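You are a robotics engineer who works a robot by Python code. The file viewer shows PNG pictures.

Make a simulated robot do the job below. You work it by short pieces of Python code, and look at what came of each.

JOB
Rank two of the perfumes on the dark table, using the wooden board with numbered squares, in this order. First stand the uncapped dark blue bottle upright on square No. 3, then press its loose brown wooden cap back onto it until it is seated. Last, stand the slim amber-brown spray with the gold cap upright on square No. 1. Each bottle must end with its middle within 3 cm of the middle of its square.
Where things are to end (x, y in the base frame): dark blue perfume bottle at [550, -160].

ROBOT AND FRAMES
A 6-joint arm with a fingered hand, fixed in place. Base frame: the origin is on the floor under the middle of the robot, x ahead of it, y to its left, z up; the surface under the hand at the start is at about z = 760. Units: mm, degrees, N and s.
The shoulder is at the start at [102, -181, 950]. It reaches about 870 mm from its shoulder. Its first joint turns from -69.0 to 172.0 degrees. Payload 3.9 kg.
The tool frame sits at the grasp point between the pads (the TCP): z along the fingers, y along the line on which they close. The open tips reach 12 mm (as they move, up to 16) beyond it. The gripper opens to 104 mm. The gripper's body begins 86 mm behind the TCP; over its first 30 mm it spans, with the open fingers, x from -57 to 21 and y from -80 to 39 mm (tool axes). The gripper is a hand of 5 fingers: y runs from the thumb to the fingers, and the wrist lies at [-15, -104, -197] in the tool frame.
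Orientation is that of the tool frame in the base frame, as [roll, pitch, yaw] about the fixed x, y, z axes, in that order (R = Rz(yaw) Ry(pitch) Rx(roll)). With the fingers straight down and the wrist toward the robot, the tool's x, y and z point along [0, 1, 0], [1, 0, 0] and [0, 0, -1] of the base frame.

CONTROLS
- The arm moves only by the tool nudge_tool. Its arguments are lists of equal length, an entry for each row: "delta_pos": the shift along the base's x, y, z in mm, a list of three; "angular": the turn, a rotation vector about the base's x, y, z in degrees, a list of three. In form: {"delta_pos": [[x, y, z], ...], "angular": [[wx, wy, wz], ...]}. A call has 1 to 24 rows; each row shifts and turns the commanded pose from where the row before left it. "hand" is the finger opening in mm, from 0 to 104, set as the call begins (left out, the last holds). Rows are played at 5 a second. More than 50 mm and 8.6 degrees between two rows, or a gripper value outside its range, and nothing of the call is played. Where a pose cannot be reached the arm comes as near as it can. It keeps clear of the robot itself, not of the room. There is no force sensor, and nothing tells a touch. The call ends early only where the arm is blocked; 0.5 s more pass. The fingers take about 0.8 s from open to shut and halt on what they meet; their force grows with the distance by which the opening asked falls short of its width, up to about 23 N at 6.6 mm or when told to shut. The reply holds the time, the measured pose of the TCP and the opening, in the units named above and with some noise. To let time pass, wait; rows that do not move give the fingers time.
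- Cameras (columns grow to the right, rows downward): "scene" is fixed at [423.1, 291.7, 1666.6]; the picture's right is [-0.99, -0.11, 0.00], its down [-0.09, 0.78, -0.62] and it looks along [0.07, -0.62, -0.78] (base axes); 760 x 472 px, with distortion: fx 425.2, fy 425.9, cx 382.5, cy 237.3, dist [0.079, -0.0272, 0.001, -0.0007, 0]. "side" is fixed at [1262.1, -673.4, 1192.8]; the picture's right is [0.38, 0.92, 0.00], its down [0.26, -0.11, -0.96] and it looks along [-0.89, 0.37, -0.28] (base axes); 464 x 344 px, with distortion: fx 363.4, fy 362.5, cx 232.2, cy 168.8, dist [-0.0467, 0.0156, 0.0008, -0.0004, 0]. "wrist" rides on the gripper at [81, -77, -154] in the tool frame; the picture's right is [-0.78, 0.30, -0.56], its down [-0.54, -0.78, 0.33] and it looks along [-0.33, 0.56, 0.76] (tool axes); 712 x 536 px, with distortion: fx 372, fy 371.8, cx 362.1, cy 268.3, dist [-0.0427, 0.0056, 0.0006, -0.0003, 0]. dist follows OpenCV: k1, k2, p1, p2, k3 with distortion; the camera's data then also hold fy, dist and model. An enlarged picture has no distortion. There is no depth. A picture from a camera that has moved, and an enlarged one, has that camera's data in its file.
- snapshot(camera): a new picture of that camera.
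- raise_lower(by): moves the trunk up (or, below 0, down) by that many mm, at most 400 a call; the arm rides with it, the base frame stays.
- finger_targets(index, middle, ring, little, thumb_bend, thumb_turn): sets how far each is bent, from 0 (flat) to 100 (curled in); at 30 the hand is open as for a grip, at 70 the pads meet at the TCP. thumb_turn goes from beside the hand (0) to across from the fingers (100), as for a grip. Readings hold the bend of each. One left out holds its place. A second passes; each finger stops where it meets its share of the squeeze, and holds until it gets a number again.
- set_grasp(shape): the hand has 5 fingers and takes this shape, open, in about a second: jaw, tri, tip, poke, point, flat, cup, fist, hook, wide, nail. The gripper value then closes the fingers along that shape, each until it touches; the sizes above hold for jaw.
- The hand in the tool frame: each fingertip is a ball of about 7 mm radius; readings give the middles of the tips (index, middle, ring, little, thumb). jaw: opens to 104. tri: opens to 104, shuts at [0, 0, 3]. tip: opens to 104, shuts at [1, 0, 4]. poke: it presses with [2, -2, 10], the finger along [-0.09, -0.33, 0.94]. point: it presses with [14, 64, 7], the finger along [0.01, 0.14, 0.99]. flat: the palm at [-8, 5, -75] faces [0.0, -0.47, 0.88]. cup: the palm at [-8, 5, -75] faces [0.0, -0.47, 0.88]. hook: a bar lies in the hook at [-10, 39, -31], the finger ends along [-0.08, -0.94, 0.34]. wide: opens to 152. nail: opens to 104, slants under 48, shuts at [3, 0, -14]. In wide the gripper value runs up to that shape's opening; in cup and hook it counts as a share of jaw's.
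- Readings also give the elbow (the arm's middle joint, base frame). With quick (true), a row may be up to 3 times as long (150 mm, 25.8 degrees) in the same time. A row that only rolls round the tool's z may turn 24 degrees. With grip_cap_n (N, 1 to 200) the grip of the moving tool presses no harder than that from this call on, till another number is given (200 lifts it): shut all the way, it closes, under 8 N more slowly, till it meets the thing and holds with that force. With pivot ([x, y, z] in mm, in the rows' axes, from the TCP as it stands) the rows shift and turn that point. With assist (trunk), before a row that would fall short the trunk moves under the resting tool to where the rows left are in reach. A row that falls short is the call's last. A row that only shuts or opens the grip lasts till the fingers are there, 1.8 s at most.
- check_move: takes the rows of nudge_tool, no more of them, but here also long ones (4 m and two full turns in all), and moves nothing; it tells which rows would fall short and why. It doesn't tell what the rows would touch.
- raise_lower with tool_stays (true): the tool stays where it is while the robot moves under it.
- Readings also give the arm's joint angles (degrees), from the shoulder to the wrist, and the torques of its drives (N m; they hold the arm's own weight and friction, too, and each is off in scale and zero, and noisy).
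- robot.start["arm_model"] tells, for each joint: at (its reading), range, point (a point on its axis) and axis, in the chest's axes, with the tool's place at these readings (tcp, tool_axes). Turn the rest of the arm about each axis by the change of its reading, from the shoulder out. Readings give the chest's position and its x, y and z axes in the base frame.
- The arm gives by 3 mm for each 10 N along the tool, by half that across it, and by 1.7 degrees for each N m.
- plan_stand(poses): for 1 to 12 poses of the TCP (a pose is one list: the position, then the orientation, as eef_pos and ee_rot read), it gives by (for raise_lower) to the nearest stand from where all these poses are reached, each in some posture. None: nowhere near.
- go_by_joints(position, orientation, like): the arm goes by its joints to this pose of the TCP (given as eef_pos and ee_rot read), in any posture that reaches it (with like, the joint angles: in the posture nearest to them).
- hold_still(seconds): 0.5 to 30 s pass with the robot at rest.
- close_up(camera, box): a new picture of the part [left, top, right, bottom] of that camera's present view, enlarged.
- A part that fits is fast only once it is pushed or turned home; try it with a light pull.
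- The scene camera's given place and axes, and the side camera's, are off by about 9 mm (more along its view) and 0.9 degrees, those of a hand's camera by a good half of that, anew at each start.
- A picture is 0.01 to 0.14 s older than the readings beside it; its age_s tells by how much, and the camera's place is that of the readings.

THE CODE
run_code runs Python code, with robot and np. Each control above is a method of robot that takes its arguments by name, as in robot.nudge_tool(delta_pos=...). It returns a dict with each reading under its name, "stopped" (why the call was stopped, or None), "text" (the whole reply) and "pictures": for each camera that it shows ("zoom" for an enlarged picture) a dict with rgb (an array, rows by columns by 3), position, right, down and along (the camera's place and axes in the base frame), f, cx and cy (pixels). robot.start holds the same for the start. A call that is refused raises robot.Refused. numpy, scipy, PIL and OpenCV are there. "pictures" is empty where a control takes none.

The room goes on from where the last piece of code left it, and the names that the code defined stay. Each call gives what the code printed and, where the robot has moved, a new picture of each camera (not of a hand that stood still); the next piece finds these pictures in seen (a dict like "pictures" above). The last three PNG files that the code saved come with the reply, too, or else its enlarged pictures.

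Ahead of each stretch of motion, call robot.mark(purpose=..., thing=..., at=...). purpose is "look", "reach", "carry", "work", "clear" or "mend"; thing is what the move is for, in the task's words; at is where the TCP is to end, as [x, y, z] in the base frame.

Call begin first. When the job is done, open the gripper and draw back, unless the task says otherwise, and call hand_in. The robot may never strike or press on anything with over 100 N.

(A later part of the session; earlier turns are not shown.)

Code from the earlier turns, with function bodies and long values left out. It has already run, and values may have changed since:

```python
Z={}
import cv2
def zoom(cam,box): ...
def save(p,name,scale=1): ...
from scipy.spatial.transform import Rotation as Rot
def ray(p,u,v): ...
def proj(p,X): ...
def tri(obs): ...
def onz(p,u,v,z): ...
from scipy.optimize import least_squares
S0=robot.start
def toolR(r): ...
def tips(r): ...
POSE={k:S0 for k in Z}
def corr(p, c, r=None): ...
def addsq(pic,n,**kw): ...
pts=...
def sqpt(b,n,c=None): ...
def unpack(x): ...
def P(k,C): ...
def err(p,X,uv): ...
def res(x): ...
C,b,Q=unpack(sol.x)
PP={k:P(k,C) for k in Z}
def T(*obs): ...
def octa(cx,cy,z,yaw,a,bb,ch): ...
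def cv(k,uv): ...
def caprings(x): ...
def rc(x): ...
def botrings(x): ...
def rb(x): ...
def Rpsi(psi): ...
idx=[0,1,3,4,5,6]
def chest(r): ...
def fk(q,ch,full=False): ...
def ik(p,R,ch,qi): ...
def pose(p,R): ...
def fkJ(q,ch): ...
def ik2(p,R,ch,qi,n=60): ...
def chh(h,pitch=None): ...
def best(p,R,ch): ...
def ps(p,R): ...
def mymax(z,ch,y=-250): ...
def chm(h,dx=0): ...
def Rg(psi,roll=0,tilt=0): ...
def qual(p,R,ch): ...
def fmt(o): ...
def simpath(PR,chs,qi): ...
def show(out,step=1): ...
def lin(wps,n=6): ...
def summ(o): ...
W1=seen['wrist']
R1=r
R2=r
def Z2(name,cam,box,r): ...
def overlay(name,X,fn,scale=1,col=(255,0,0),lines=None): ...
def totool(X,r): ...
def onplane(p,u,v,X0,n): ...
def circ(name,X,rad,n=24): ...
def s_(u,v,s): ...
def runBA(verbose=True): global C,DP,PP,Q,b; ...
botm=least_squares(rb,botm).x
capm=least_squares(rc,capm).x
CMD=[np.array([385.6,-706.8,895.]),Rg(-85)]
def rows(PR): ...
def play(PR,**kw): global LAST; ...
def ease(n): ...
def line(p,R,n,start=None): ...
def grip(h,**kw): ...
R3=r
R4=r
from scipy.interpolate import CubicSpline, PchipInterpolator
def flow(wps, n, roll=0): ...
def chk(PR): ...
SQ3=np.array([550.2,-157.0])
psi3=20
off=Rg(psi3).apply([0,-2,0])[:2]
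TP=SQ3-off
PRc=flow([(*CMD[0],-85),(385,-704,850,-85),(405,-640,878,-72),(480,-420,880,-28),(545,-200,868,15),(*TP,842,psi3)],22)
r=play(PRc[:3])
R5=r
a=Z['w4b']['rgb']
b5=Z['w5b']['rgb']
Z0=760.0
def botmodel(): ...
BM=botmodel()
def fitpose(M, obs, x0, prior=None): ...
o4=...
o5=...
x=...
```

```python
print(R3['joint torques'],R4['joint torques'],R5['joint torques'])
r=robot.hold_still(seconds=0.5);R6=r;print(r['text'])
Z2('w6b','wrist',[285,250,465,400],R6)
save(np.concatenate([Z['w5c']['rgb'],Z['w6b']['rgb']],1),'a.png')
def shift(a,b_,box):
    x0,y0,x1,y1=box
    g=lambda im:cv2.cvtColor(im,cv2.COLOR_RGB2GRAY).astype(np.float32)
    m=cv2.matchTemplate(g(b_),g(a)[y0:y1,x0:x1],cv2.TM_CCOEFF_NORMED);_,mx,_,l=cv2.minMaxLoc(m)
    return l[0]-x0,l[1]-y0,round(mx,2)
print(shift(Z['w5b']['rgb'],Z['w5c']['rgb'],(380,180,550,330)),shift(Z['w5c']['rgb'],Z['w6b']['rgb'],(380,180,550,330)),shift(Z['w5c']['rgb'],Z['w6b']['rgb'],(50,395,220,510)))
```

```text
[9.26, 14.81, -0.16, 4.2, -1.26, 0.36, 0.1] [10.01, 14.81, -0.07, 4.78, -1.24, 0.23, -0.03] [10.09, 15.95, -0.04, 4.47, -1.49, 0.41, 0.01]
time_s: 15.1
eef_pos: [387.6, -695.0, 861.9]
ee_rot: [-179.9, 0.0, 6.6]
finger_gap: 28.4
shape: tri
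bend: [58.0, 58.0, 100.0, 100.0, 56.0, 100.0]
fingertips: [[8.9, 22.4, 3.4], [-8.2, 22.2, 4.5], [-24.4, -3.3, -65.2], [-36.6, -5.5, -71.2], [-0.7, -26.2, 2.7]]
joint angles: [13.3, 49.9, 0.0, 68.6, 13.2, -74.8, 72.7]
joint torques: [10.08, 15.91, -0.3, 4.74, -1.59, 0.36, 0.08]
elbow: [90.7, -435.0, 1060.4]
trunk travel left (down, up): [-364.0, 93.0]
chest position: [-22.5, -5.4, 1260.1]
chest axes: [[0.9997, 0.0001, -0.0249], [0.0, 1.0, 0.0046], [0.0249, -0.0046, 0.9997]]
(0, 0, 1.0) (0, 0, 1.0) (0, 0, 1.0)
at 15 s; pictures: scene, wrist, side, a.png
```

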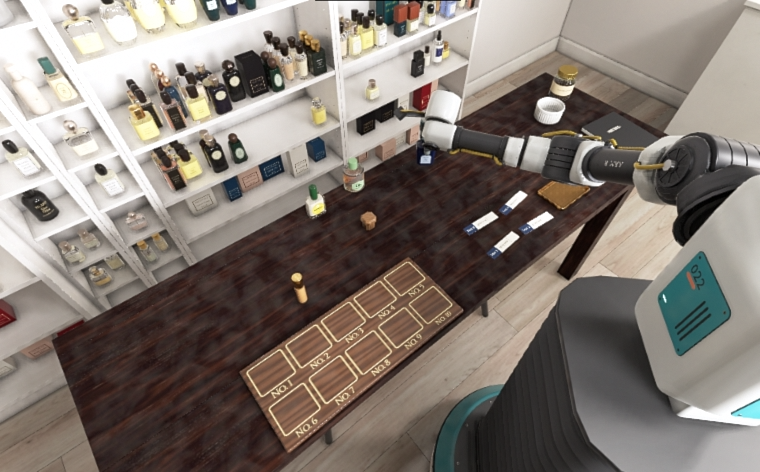

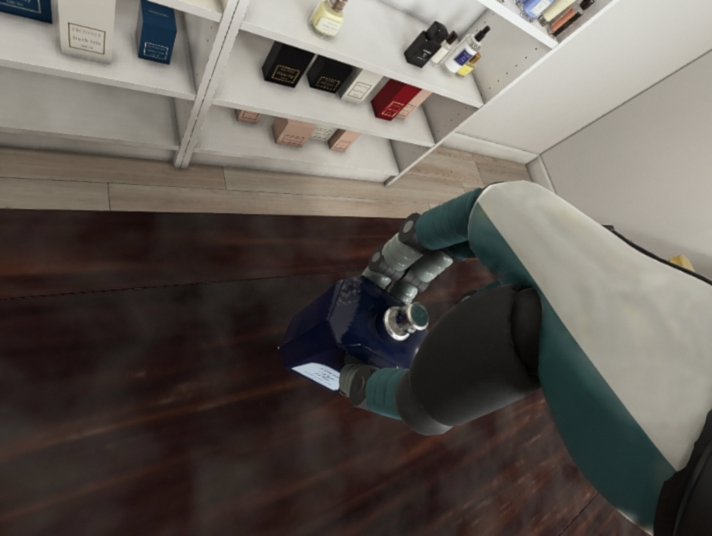

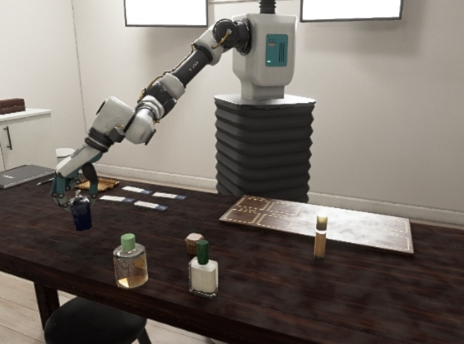

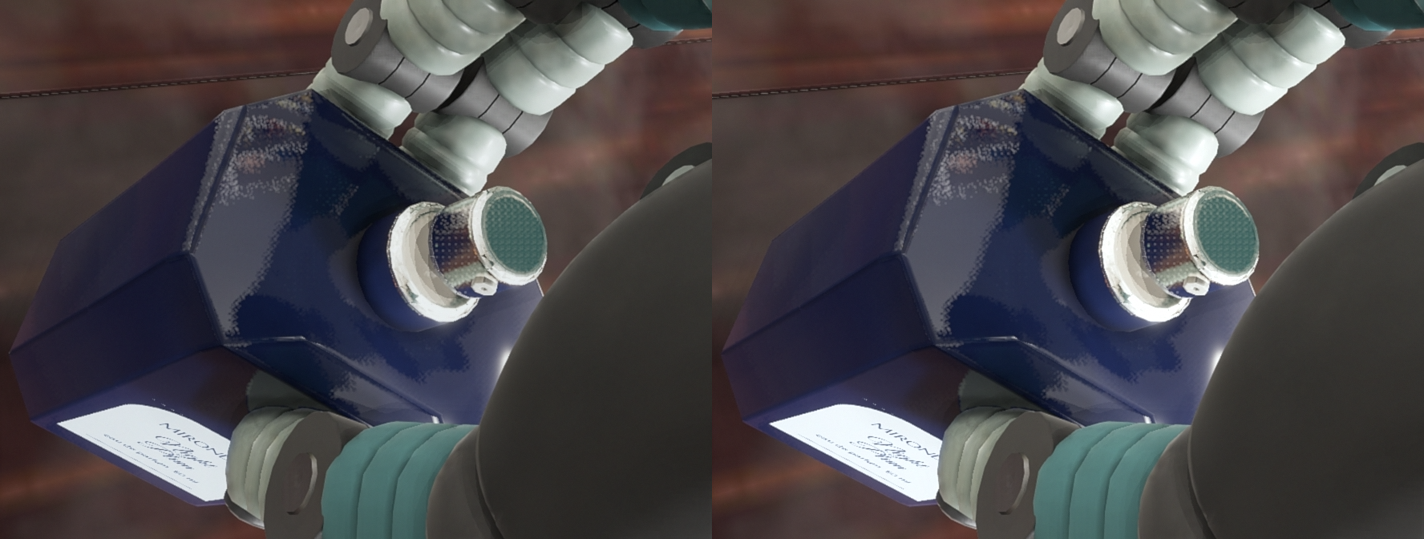

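```python
off=Rg(psi3).apply([1,-3.5,0])[:2];TP=SQ3-off
PRc=flow([(*CMD[0],CMD[1].as_euler('xyz',degrees=True)[2]-90),(405,-640,875,-72),(478,-420,878,-28),(540,-215,868,13),(*TP,846,psi3)],21)
r=play(PRc);R7=r
Z2('w7b','wrist',[285,250,465,400],R7)
print(shift(Z['w6b']['rgb'],Z['w7b']['rgb'],(380,180,550,330)))
Z2('d7b','side',[250,165,340,245],R7)
Z2('s7b','scene',[305,275,385,345],R7)
```

```text
max step 31.3 6.4
stopped None t 19.6 pos [554.7, -156.7, 846.1] cmd [ 553.83 -156.74  846.  ] rot [179.9, -0.1, 109.9] gap 28.4 q [22.9, -6.1, 0.0, 91.9, 6.1, -78.3, -18.8] trunk [-364.0, 93.0]
(-2, -2, 0.74)
at 20 s; pictures: scene, wrist, side, 256_zoom.png, 257_zoom.png, 258_zoom.png
```

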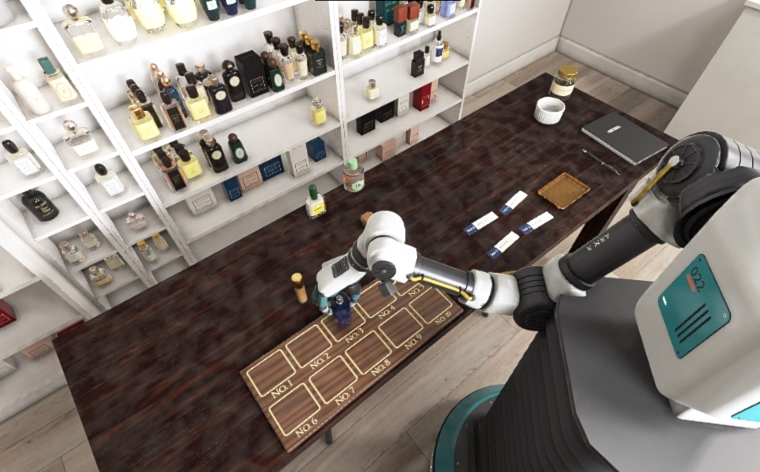

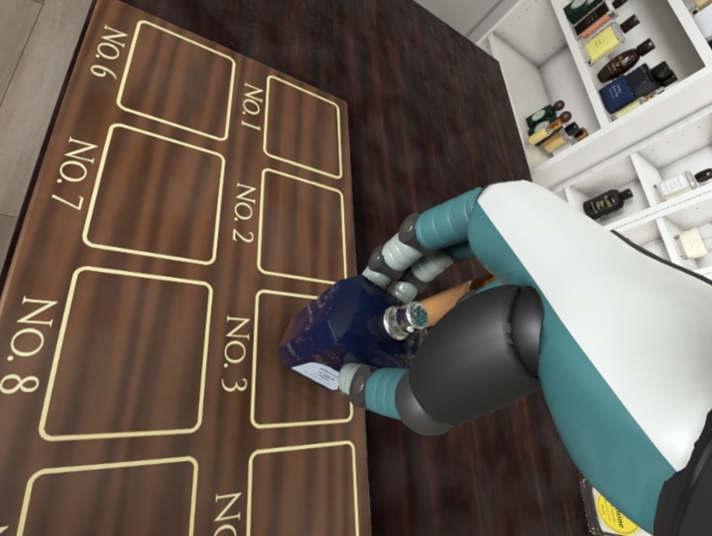

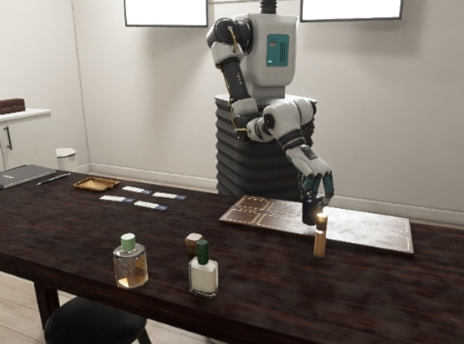

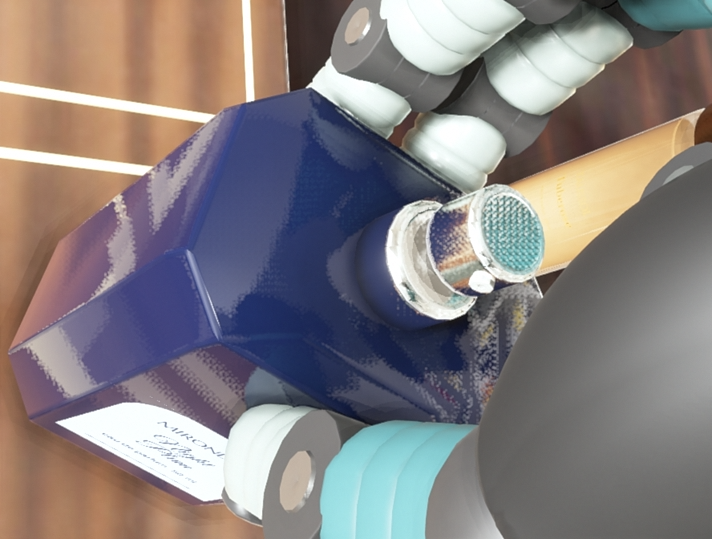

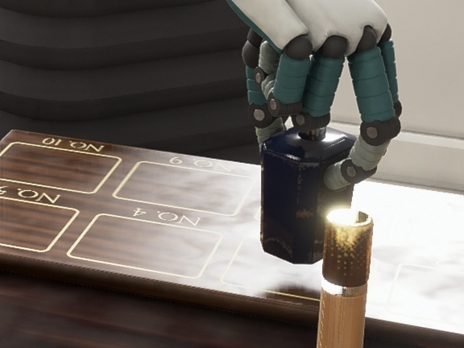

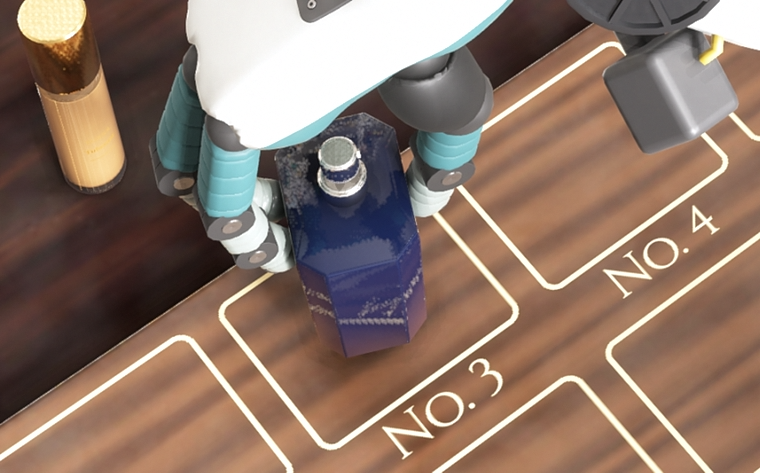

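```python
o7=[('w7b',16,508,232),('w7b',9,224,345),('w7b',8,189,250),('w7b',15,244,104),('w7b',14,310,88),('w7b',1,30,418),('w7b',0,9,353),('w7b',2,212,505),
    ('s7b',16,337,152),('s7b',None,347,357),('s7b',None,409,343),('s7b',None,329,274),('s7b',None,397,260),('s7b',None,420,232),('s7b',None,276,152),('s7b',None,363,113),('s7b',None,394,128),('d7b',None,264,251),('d7b',None,296,264)]
x7,e=fitpose(BM,o7,[550,-157,790,0,0,110]);print(x7,e,totool(x7[:3],R7))
X=Rot.from_rotvec(np.radians(x7[3:])).apply(BM)+x7[:3]
print('axis',Rot.from_rotvec(np.radians(x7[3:])).apply([0,0,1])*57.3)
overlay('d7b',X,'a.png',2.2);overlay('s7b',np.r_[X,[sqpt(b,3,c) for c in 'LTRB']],'b.png',1.4)
```

```text
[ 550.76 -156.28  787.77    1.31    0.84  111.19] 0.8704221053837017 [ 1.64 -3.67 58.32]
axis [ 1.32 -0.04 57.28]
at 20 s; pictures: a.png, b.png
```

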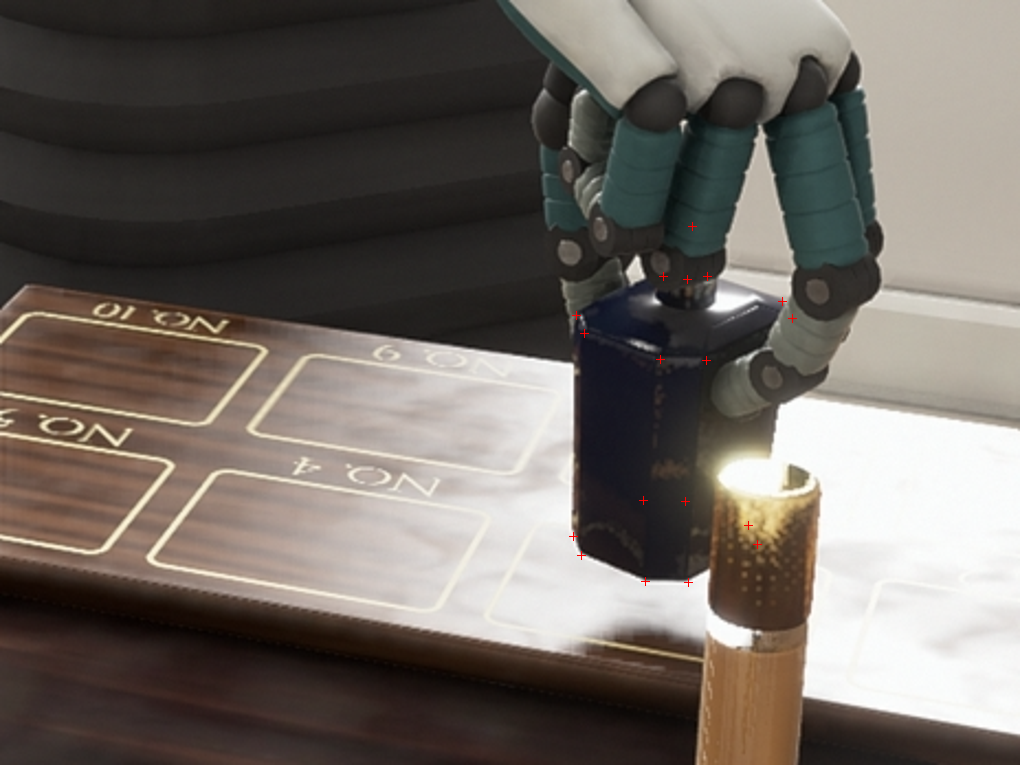

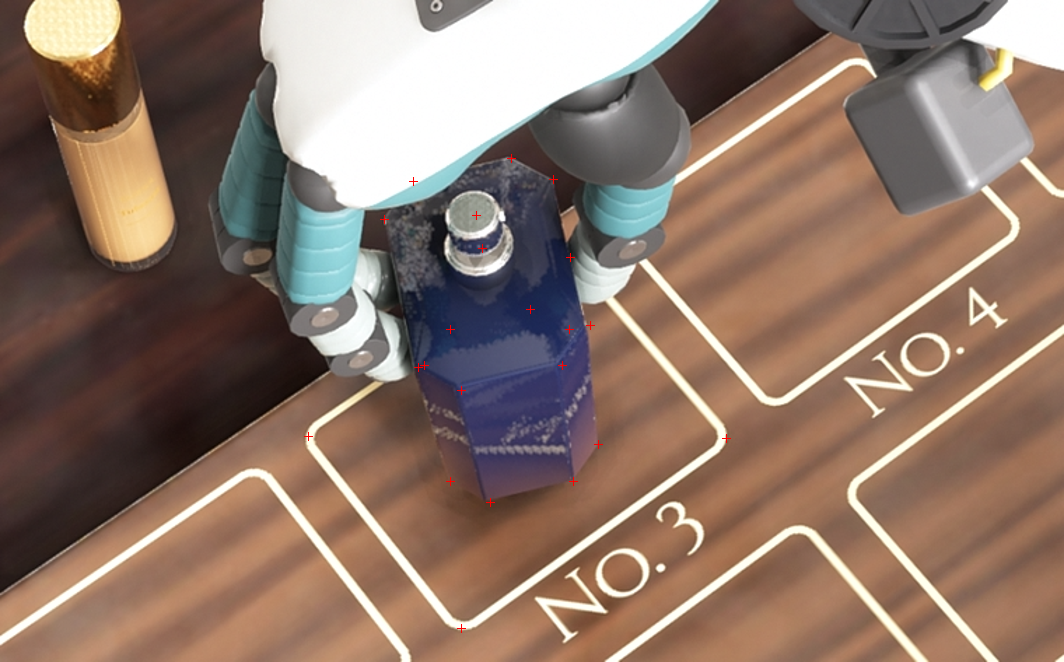

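```python
r=play(line([*CMD[0][:2],829.0],CMD[1],4));R8=r
Z2('w8b','wrist',[285,250,465,400],R8)
print(shift(Z['w7b']['rgb'],Z['w8b']['rgb'],(380,180,550,330)),shift(Z['w7b']['rgb'],Z['w8b']['rgb'],(50,395,220,510)))
print(R7['joint torques'],R8['joint torques'])
Z2('d8b','side',[280,185,340,235],R8)
Z2('s8b','scene',[305,275,385,345],R8)
```

```text
stopped None t 20.7 pos [553.4, -156.1, 831.3] cmd [ 553.83 -156.74  829.  ] rot [179.8, -0.1, 109.9] gap 28.4 q [22.1, -6.0, 0.0, 89.9, 6.3, -75.5, -19.1] trunk [-364.0, 93.0]
(0, 0, 0.92) (0, 0, 0.97)
[14.33, -1.66, 0.04, 7.33, -0.55, 0.92, 0.04] [13.38, -1.67, -0.24, 6.73, -0.6, 0.86, 0.0]
at 21 s; pictures: scene, wrist, side, 261_zoom.png, 262_zoom.png, 263_zoom.png
```

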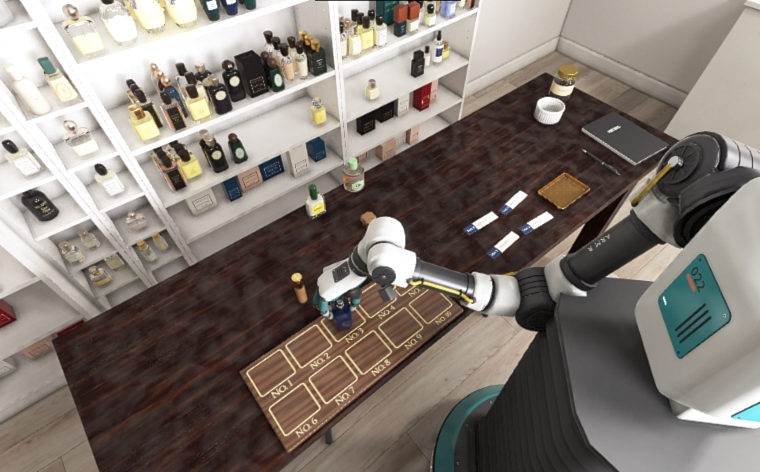

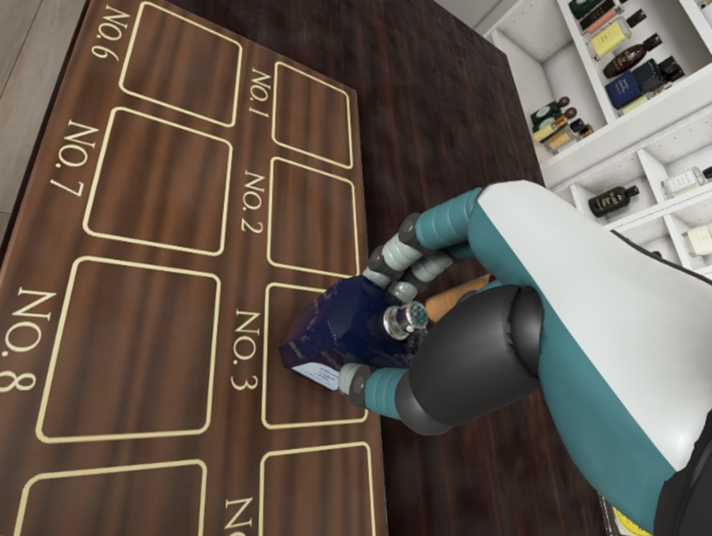

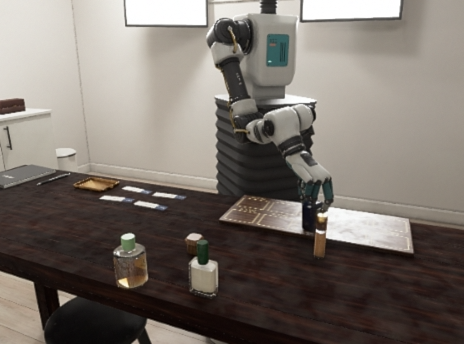

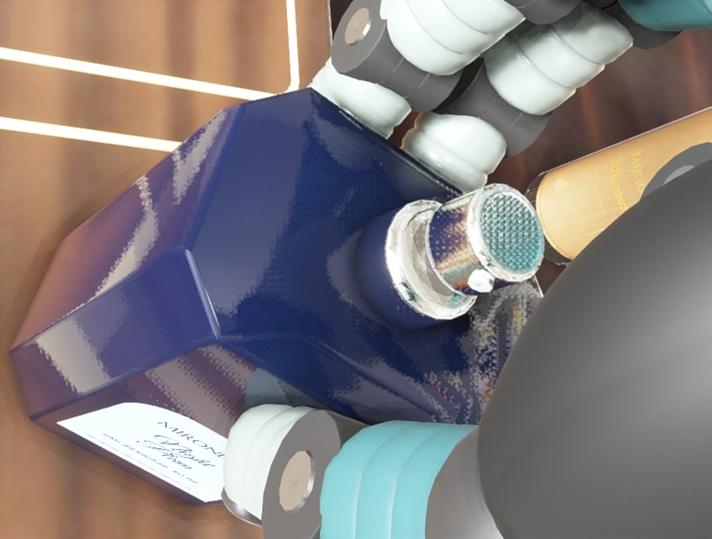

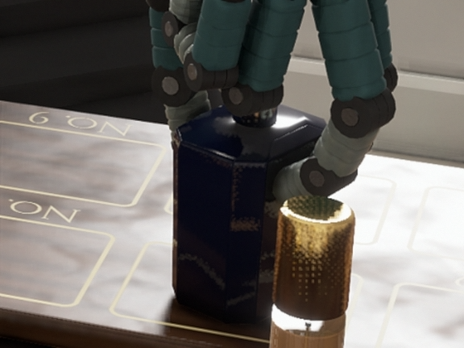

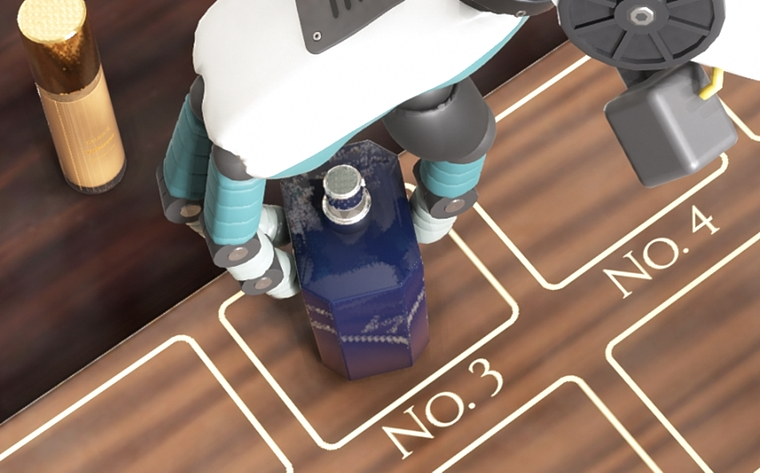

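```python
print(tri([(PP['s7b'],337,152),(PP['w7b'],508,232)]),tri([(PP['s8b'],342,180),(PP['w8b'],508,232)]))
print(Z['w7b']['position'],Z['w8b']['position'])
for k,uv in (('s7b',(337,152)),('s8b',(342,180))):
    print(onplane(PP[k],*uv,[551,-156.3,0],np.array([0,1.,0])))
X=Rot.from_euler('z',111.2,degrees=True).apply(BM)+[550.8,-156.3,772.5]
overlay('d8b',X,'a.png',2.2)
```

```text
(array([ 554.2 , -157.7 ,  875.92]), [0.7, 0.7]) (array([ 553.16, -155.23,  862.37]), [0.9, 0.9])
[ 453.6 -106.1 1000.8] [ 454.6 -104.5  984.5]
[ 553.71 -156.3   879.8 ]
[ 553.37 -156.3   862.28]
at 21 s; pictures: a.png
```

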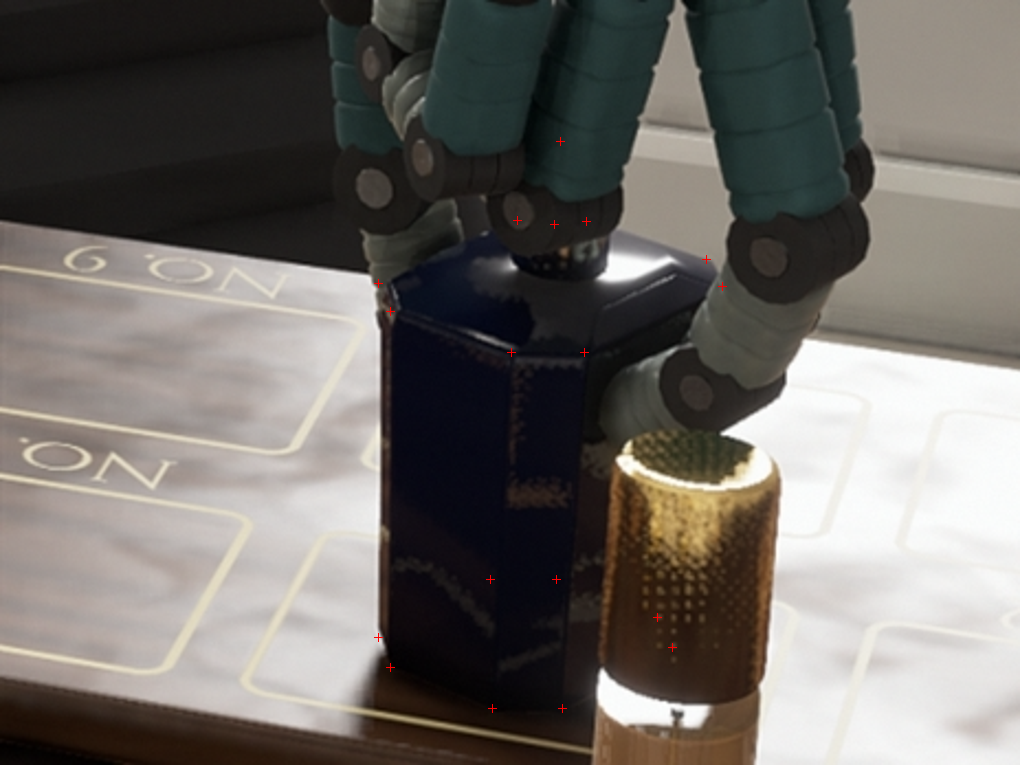

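```python
x0_,y0_=CMD[0][:2]
PRu=[(CMD[0].copy(),CMD[1])]*2+flow([(x0_,y0_,829,20),(x0_,y0_-1,872,20),(x0_-3,y0_-25,897,21),(540,-330,880,35),(530.5,-440,845,44),(529.5,-458.8,826,45)],15)
chk(PRu)
for p,R in PRu:print(p)
robot.mark(purpose='clear',thing='dark blue perfume bottle',at=[float(v) for v in PRu[5][0]])
r=play(PRu[:6],hand=64);R9=r
Z2('w9b','wrist',[230,270,410,410],R9)
```

```text
max step 32.0 3.3
every row is in reach
fingertips at the last pose, as now bent (base frame): [[538.0, -436.0, 822.0], [551.0, -449.0, 822.0], [544.0, -479.0, 891.0], [551.0, -489.0, 897.0], [510.0, -476.0, 823.0]]
maxerr 0.0 minsv 42 margin 17 [ 39.  35.  50.  61. -79. -69.]
[ 553.83 -156.74  829.  ]
[ 553.83 -156.74  829.  ]
[ 553.83 -156.78  838.05]
[ 553.83 -157.11  856.74]
[ 553.3  -161.88  882.32]
[ 550.32 -186.9   896.95]
[ 548.06 -213.76  895.59]
[ 545.93 -243.85  892.66]
[ 543.84 -275.51  888.6 ]
[ 541.71 -307.09  883.83]
[ 539.43 -337.04  878.74]
[ 536.75 -367.1   872.33]
[ 533.97 -396.94  863.85]
[ 531.57 -424.76  852.97]
[ 530.2  -445.07  841.27]
[ 529.65 -455.49  830.  ]
[ 529.5 -458.8  826. ]
stopped None t 23.9 pos [549.2, -188.8, 897.2] cmd [ 550.32 -186.9   896.95] rot [180.0, -0.1, 111.5] gap 63.9 q [25.4, -0.5, 0.0, 98.4, 12.4, -87.3, -18.1] trunk [-364.0, 93.0]
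at 24 s; pictures: scene, wrist, side, 267_zoom.png
```

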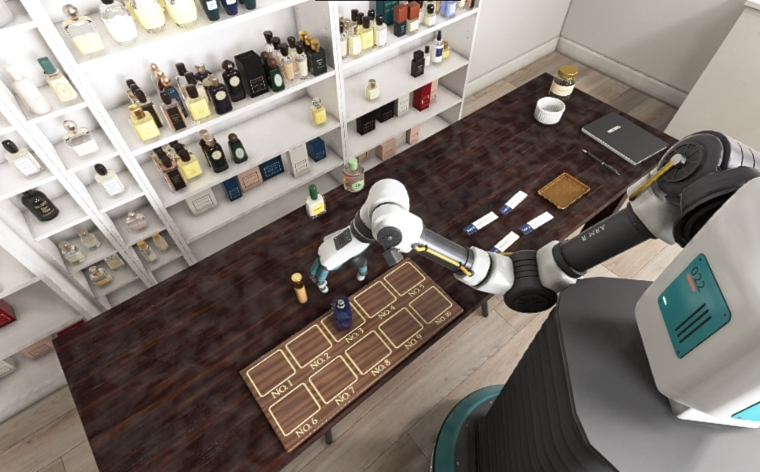

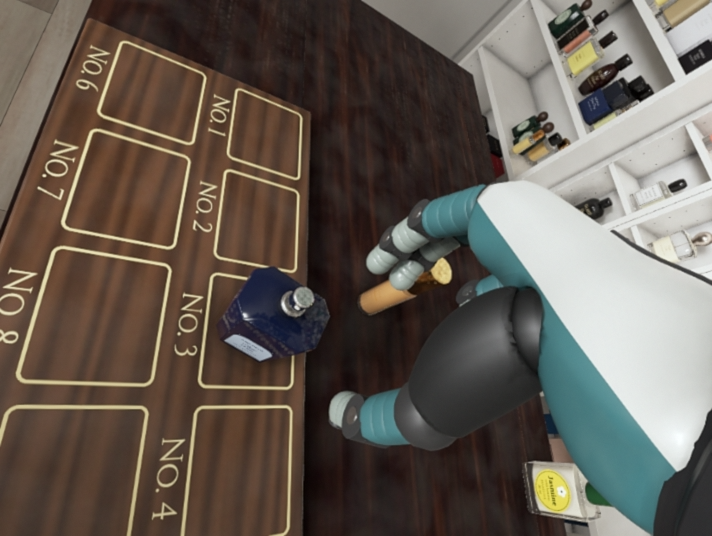

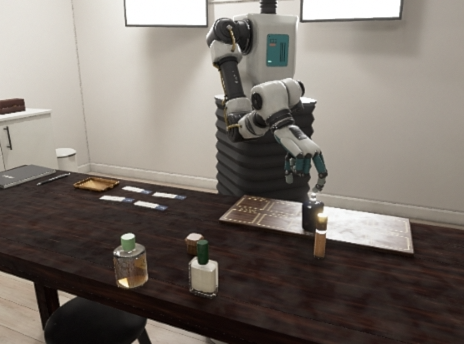

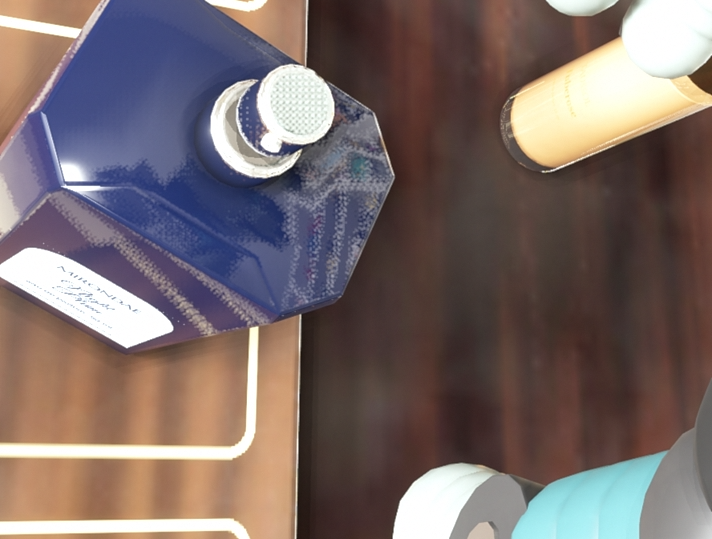

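```python
Z2('w9n','wrist',[210,255,350,370],R9)
Z2('s9n','scene',[315,287,370,335],R9)
Z2('d9n','side',[290,183,340,235],R9)
Z['w9full']=seen['wrist'];POSE['w9full']=R9
```

```text
at 24 s; pictures: 269_zoom.png, 270_zoom.png, 271_zoom.png
```

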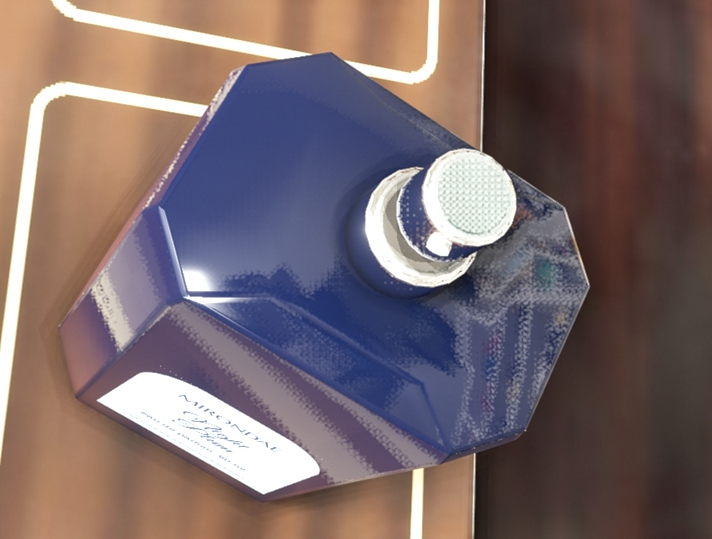

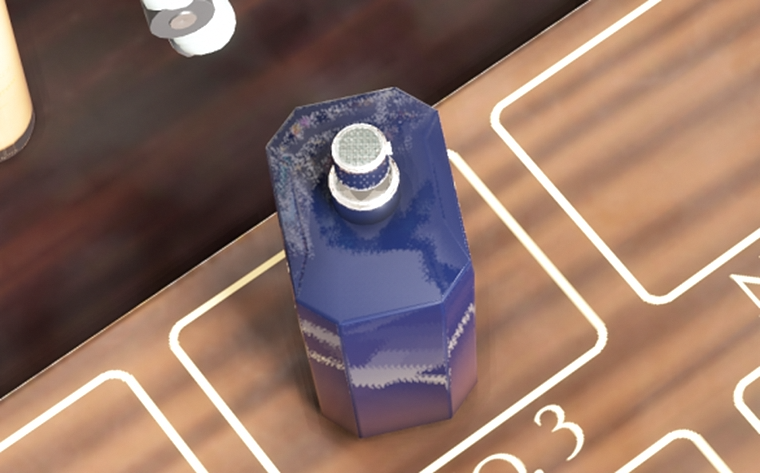

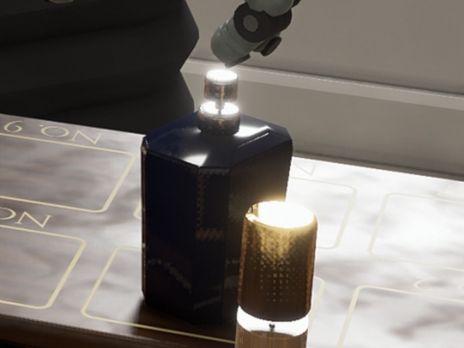

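```python
pts['noz2']=[('w9n',470,197),('s9n',359,147),('d9n',221,75)]
pts['n2A']=[('w9n',186,298),('s9n',472,265)]
pts['n2B']=[('w9n',158,206),('s9n',444,301)]
pts['n2C']=[('w9n',245,65),('s9n',339,322)]
pts['n2D']=[('w9n',331,53),('s9n',297,300)]
pts['n2E']=[('w9n',589,286),('s9n',297,107)]
pts['n2F']=[('w9n',526,432),('s9n',395,87)]
pts['n2G']=[('w9n',564,206),('s9n',267,148)]
addsq('w9n',3,B=(43,93));addsq('w9n',2,T=(427,71));addsq('w9b',3,T=(246,447))
addsq('s9n',3,L=(175,337),R=(602,337))
addsq('w9full',1,B=(237,90),L=(300,114),T=(299,179),R=(229,152))
addsq('w9full',6,B=(123,42),L=(205,75),T=(195,144),R=(99,108))
addsq('w9full',8,B=(55,248),L=(168,266),T=(151,385),R=(19,380))
runBA()
robot.mark(purpose='reach',thing='brown wooden cap',at=[529.5,-458.8,792])
PRv=flow([(*CMD[0],21.3),(540,-330,880,35),(530.5,-440,845,44),(529.5,-458.8,824,45)],12)
r=play(PRv,hand=58);R10=r
Z2('w10c','wrist',[290,270,420,380],R10)
Z2('s10c','scene',[335,185,405,240],R10)
Z2('d10c','side',[160,205,235,270],R10)
```

```text
{'s': array([-5.06, -0.84,  5.92,  0.48,  0.58, -0.32]), 'd': array([-15.39,   8.88,  -7.09,  -0.17,  -0.39,  -0.06]), 'w': array([ 2.29, -5.38,  6.5 ,  0.18,  0.03, -0.21])}
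[ 548.63 -156.05  773.08  -44.89   79.07   64.59   93.86   94.64]
{0.0: array([-0.18, -0.35,  1.18, -0.09, -0.05,  0.01]), 9.3: array([ 0.18,  0.05, -0.06,  0.  , -0.02, -0.  ]), 23.9: array([ 0.36, -0.05, -0.18, -0.01,  0.01, -0.01])}
{'nozzle': array([ 384.8 , -705.16,  851.08]), 'cap': array([ 528.72, -458.5 ,  797.64]), 'amber': array([ 657.41, -207.81,  861.47]), 'jas': array([ 680.12, -486.71,  865.79]), 'lily': array([ 591.74, -608.65,  859.18]), 'collar': array([ 384.76, -705.24,  836.52]), 'shA': array([ 402.75, -683.49,  826.96]), 'shB': array([ 363.77, -687.49,  826.36]), 'shC': array([ 355.45, -696.66,  824.89]), 'shD': array([ 357.91, -719.63,  825.63]), 'shE': array([ 405.99, -722.96,  826.22]), 'noz2': array([ 548.89, -155.49,  863.23]), 'n2A': array([ 524.39, -144.  ,  836.24]), 'n2B': array([ 528.53, -133.25,  838.5 ]), 'n2C': array([ 550.18, -125.6 ,  838.22]), 'n2D': array([ 560.78, -130.49,  837.64]), 'n2E': array([ 569.11, -177.82,  838.02]), 'n2F': array([ 548.21, -186.21,  836.6 ]), 'n2G': array([ 574.12, -167.  ,  837.81])}
rms 0.8196622122727635 [-0.51 -0.49 -0.25 -1.12  0.14 -0.34  0.07 -1.13 -0.24  0.2  -0.75  0.32
  0.43  0.14 -0.96  0.28 -0.43  0.03  0.05 -0.23]
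sq3 [ 548.63 -156.05  773.08] sq1 [681.11 -23.05 773.08]
max step 32.3 2.9
stopped None t 27.4 pos [529.7, -458.3, 824.3] cmd [ 529.5 -458.8  824. ] rot [-180.0, 0.2, 135.0] gap 57.9 q [36.9, 35.4, 0.0, 54.6, 61.7, -79.2, -66.5] trunk [-364.0, 93.0]
at 27 s; pictures: scene, wrist, side, 273_zoom.png, 274_zoom.png, 275_zoom.png
```

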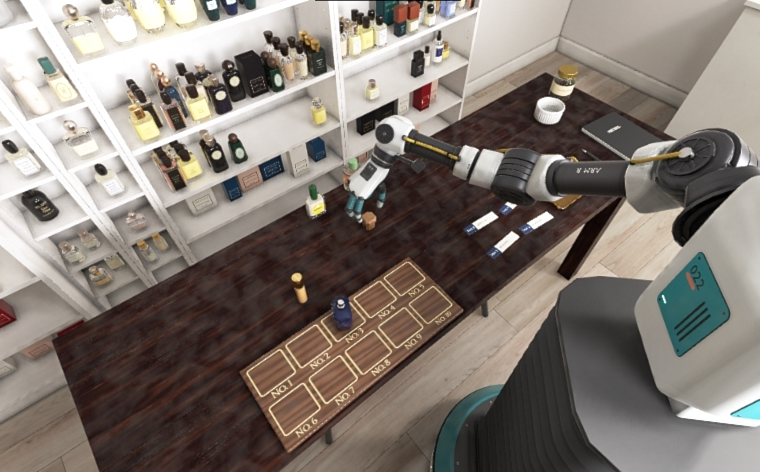

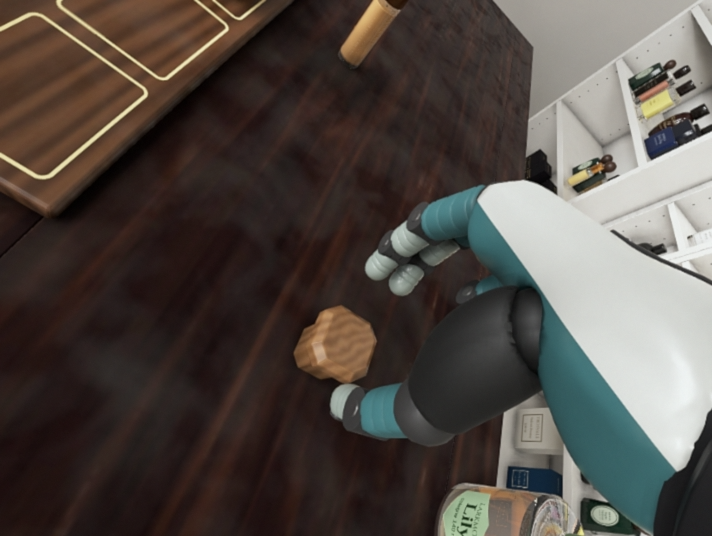

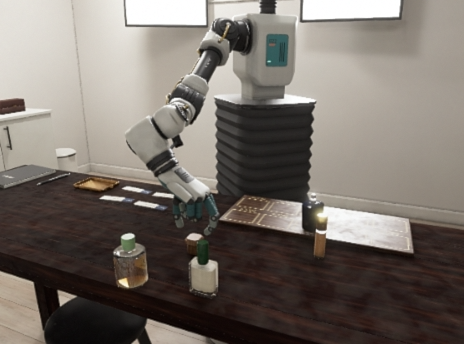

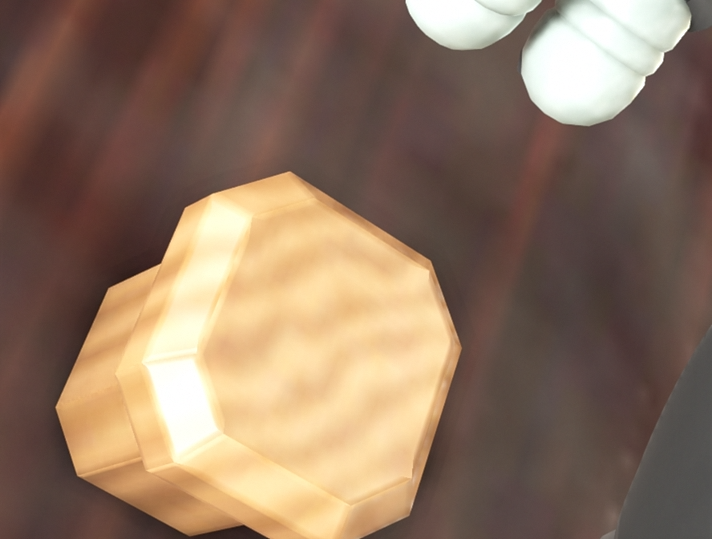

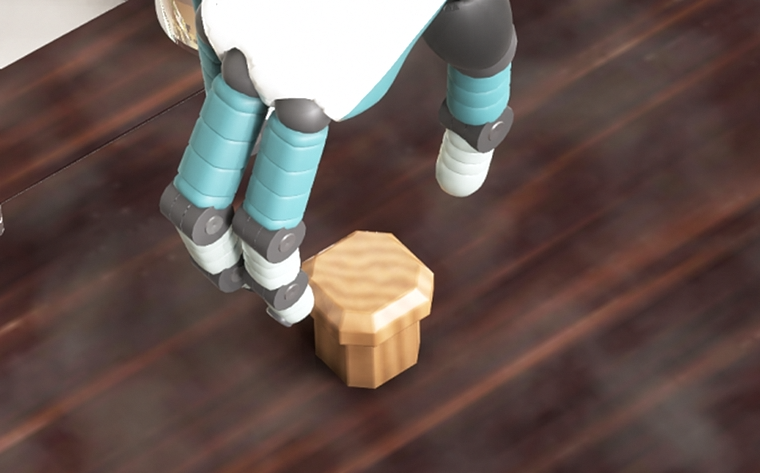

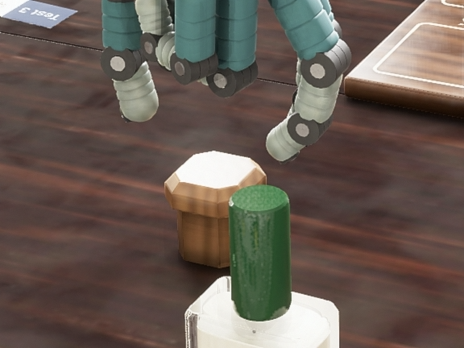

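```python
Z2('w10f','wrist',[355,235,445,305],R10)
Z2('w10t','wrist',[315,370,395,435],R10)
capm=least_squares(rc,capm).x;print(capm)
T10=tips(R10);print(T10)
CM=np.concatenate(caprings(np.r_[0,0,0,capm[3:]]))-[0,0,capm[3]]
o10=[('w10c',None,*uv) for uv in ((56,407),(78,475),(108,288),(190,535),(117,375),(148,470),(186,207),(143,362),(175,461),(213,193),(290,172),(430,260),(461,347),(411,515),(199,353),(221,433),(413,477),(352,505))]
xw,e=fitpose(CM,o10,[capm[0],capm[1],capm[3],0,0,capm[2]],prior=np.array([0,0,.5,3,3,0]));print('cap by wrist',xw,e)
print('thumb',tri([(PP['s10c'],460,173),(PP['d10c'],139,105)]),T10[4])
print('middle',tri([(PP['w10c'],581,67),(PP['d10c'],283,146)]),T10[1])
overlay('d10c',T10[[0,1,4]],'a.png',2.4,lines=[circ('d10c',T10[i],7) for i in (1,4)]+caprings(capm)[1:])
overlay('s10c',T10[[0,1,4]],'b.png',1.5,lines=[circ('s10c',T10[i],7) for i in (0,4)]+caprings(capm)[2:3])
im=np.concatenate([Z['w10f']['rgb'],Z['w10t']['rgb']],1);save(im,'c.png')
print(proj(PP['w10f'],T10[:2]),proj(PP['w10t'],T10[4])+[712,0])
```

```text
[ 528.82 -458.43  -44.94  760.42  786.74  793.52  797.87   14.75   18.81
   14.99    0.42]
[[ 549.37 -427.62  819.97]
 [ 561.95 -439.5   820.53]
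 [ 542.29 -480.79  879.29]
 [ 549.2  -489.12  886.32]
 [ 503.83 -484.9   821.  ]]
cap by wrist [ 527.65 -459.23  759.49   -0.      0.01  -44.77] 0.15094689946403847
thumb (array([ 501.45, -483.58,  820.43]), [0.1, 0.1]) [ 503.83 -484.9   821.  ]
middle (array([ 558.68, -438.26,  818.72]), [0.5, 0.5]) [ 561.95 -439.5   820.53]
[[233.38 249.07]
 [416.42 367.39]] [[1077.54  256.9 ]]
at 27 s; pictures: a.png, b.png, c.png
```

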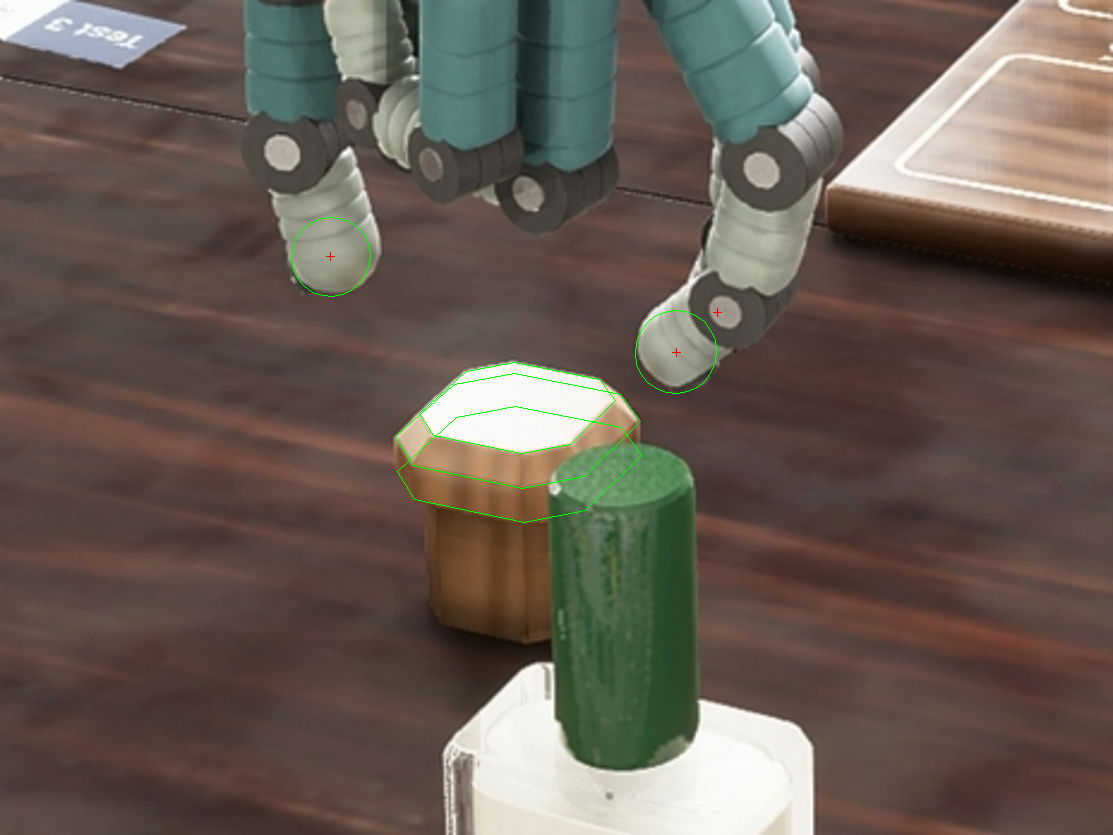

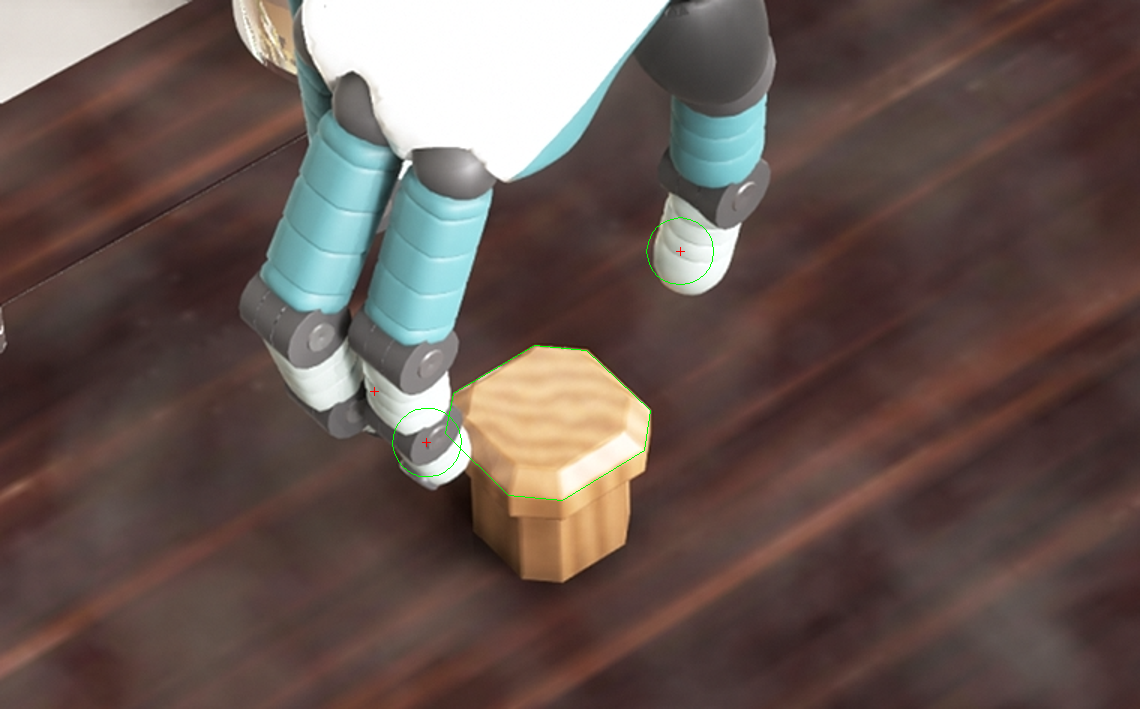

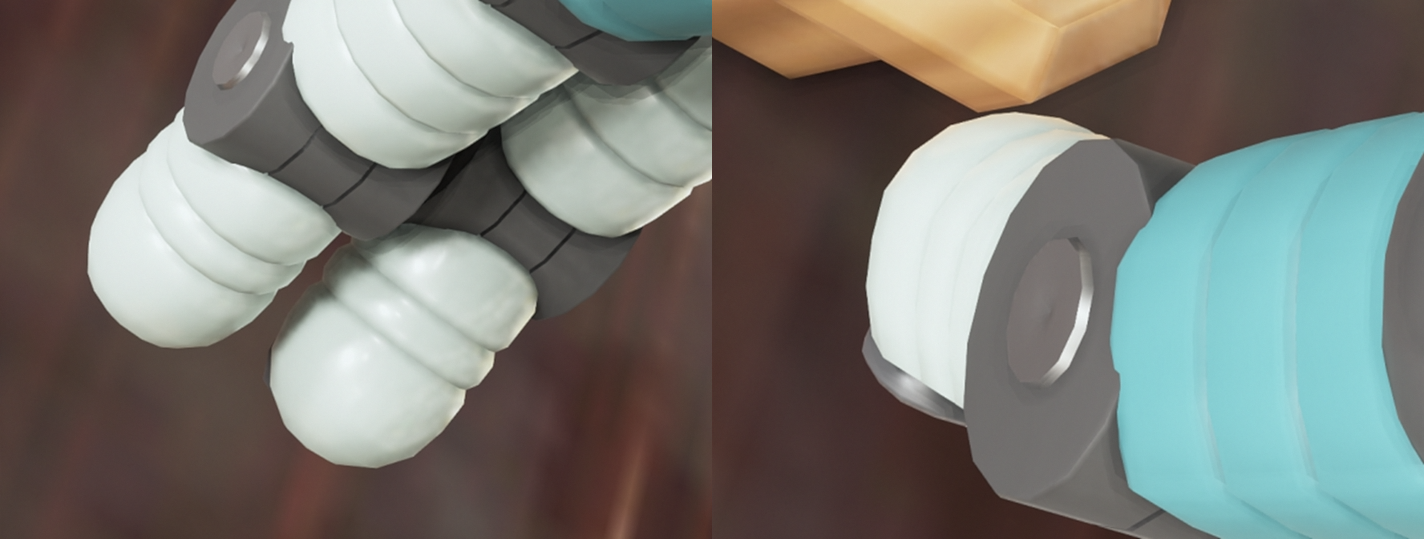

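```python
cams={'S0':(Z['wb'],S0),'R1':(W1,R1),'R2':(Z['w2b'],R2),'R3':(Z['w3b'],R3),'R4':(Z['w4b'],R4),'R5':(Z['w5b'],R5),'R6':(Z['w6b'],R6),'R7':(Z['w7b'],R7),'R8':(Z['w8b'],R8),'R9':(Z['w9b'],R9),'R10':(Z['w10c'],R10)}
def camR(p): return np.stack([p['right'],p['down'],p['along']],1)
Rs=[]
for k,(p,r_) in cams.items():
    Rs.append(toolR(r_).T@camR(p))
Rm=Rot.from_matrix(Rs).mean()
for (k,(p,r_)),Rr in zip(cams.items(),Rs):
    print(k,totool(p['position'],r_),np.degrees((Rot.from_matrix(Rr)*Rm.inv()).as_rotvec()))
print(Rm.as_matrix().T.round(3).tolist())
```

```text
S0 [  81.97  -76.97 -152.22] [ 0.02 -0.05 -0.04]
R1 [  83.2   -77.73 -153.13] [ 0.02  0.05 -0.04]
R2 [  80.51  -75.56 -155.12] [0.01 0.08 0.1 ]
R3 [  82.42  -77.9  -153.32] [-0.03  0.01 -0.09]
R4 [  82.42  -78.17 -153.28] [-0.11 -0.   -0.06]
R5 [  82.19  -76.96 -151.9 ] [ 0.03 -0.14  0.01]
R6 [  82.18  -77.13 -151.87] [-0.01 -0.13  0.  ]
R7 [  82.26  -77.57 -154.69] [0.08 0.04 0.06]
R8 [  82.42  -74.8  -153.32] [ 0.14 -0.03  0.02]
R9 [  81.03  -76.52 -153.76] [-0.18  0.07 -0.02]
R10 [  82.55  -77.   -152.29] [0.04 0.1  0.03]
[[-0.776, 0.296, -0.557], [-0.535, -0.777, 0.333], [-0.334, 0.556, 0.761]]
at 27 s; pictures: none, as the robot has not moved
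```

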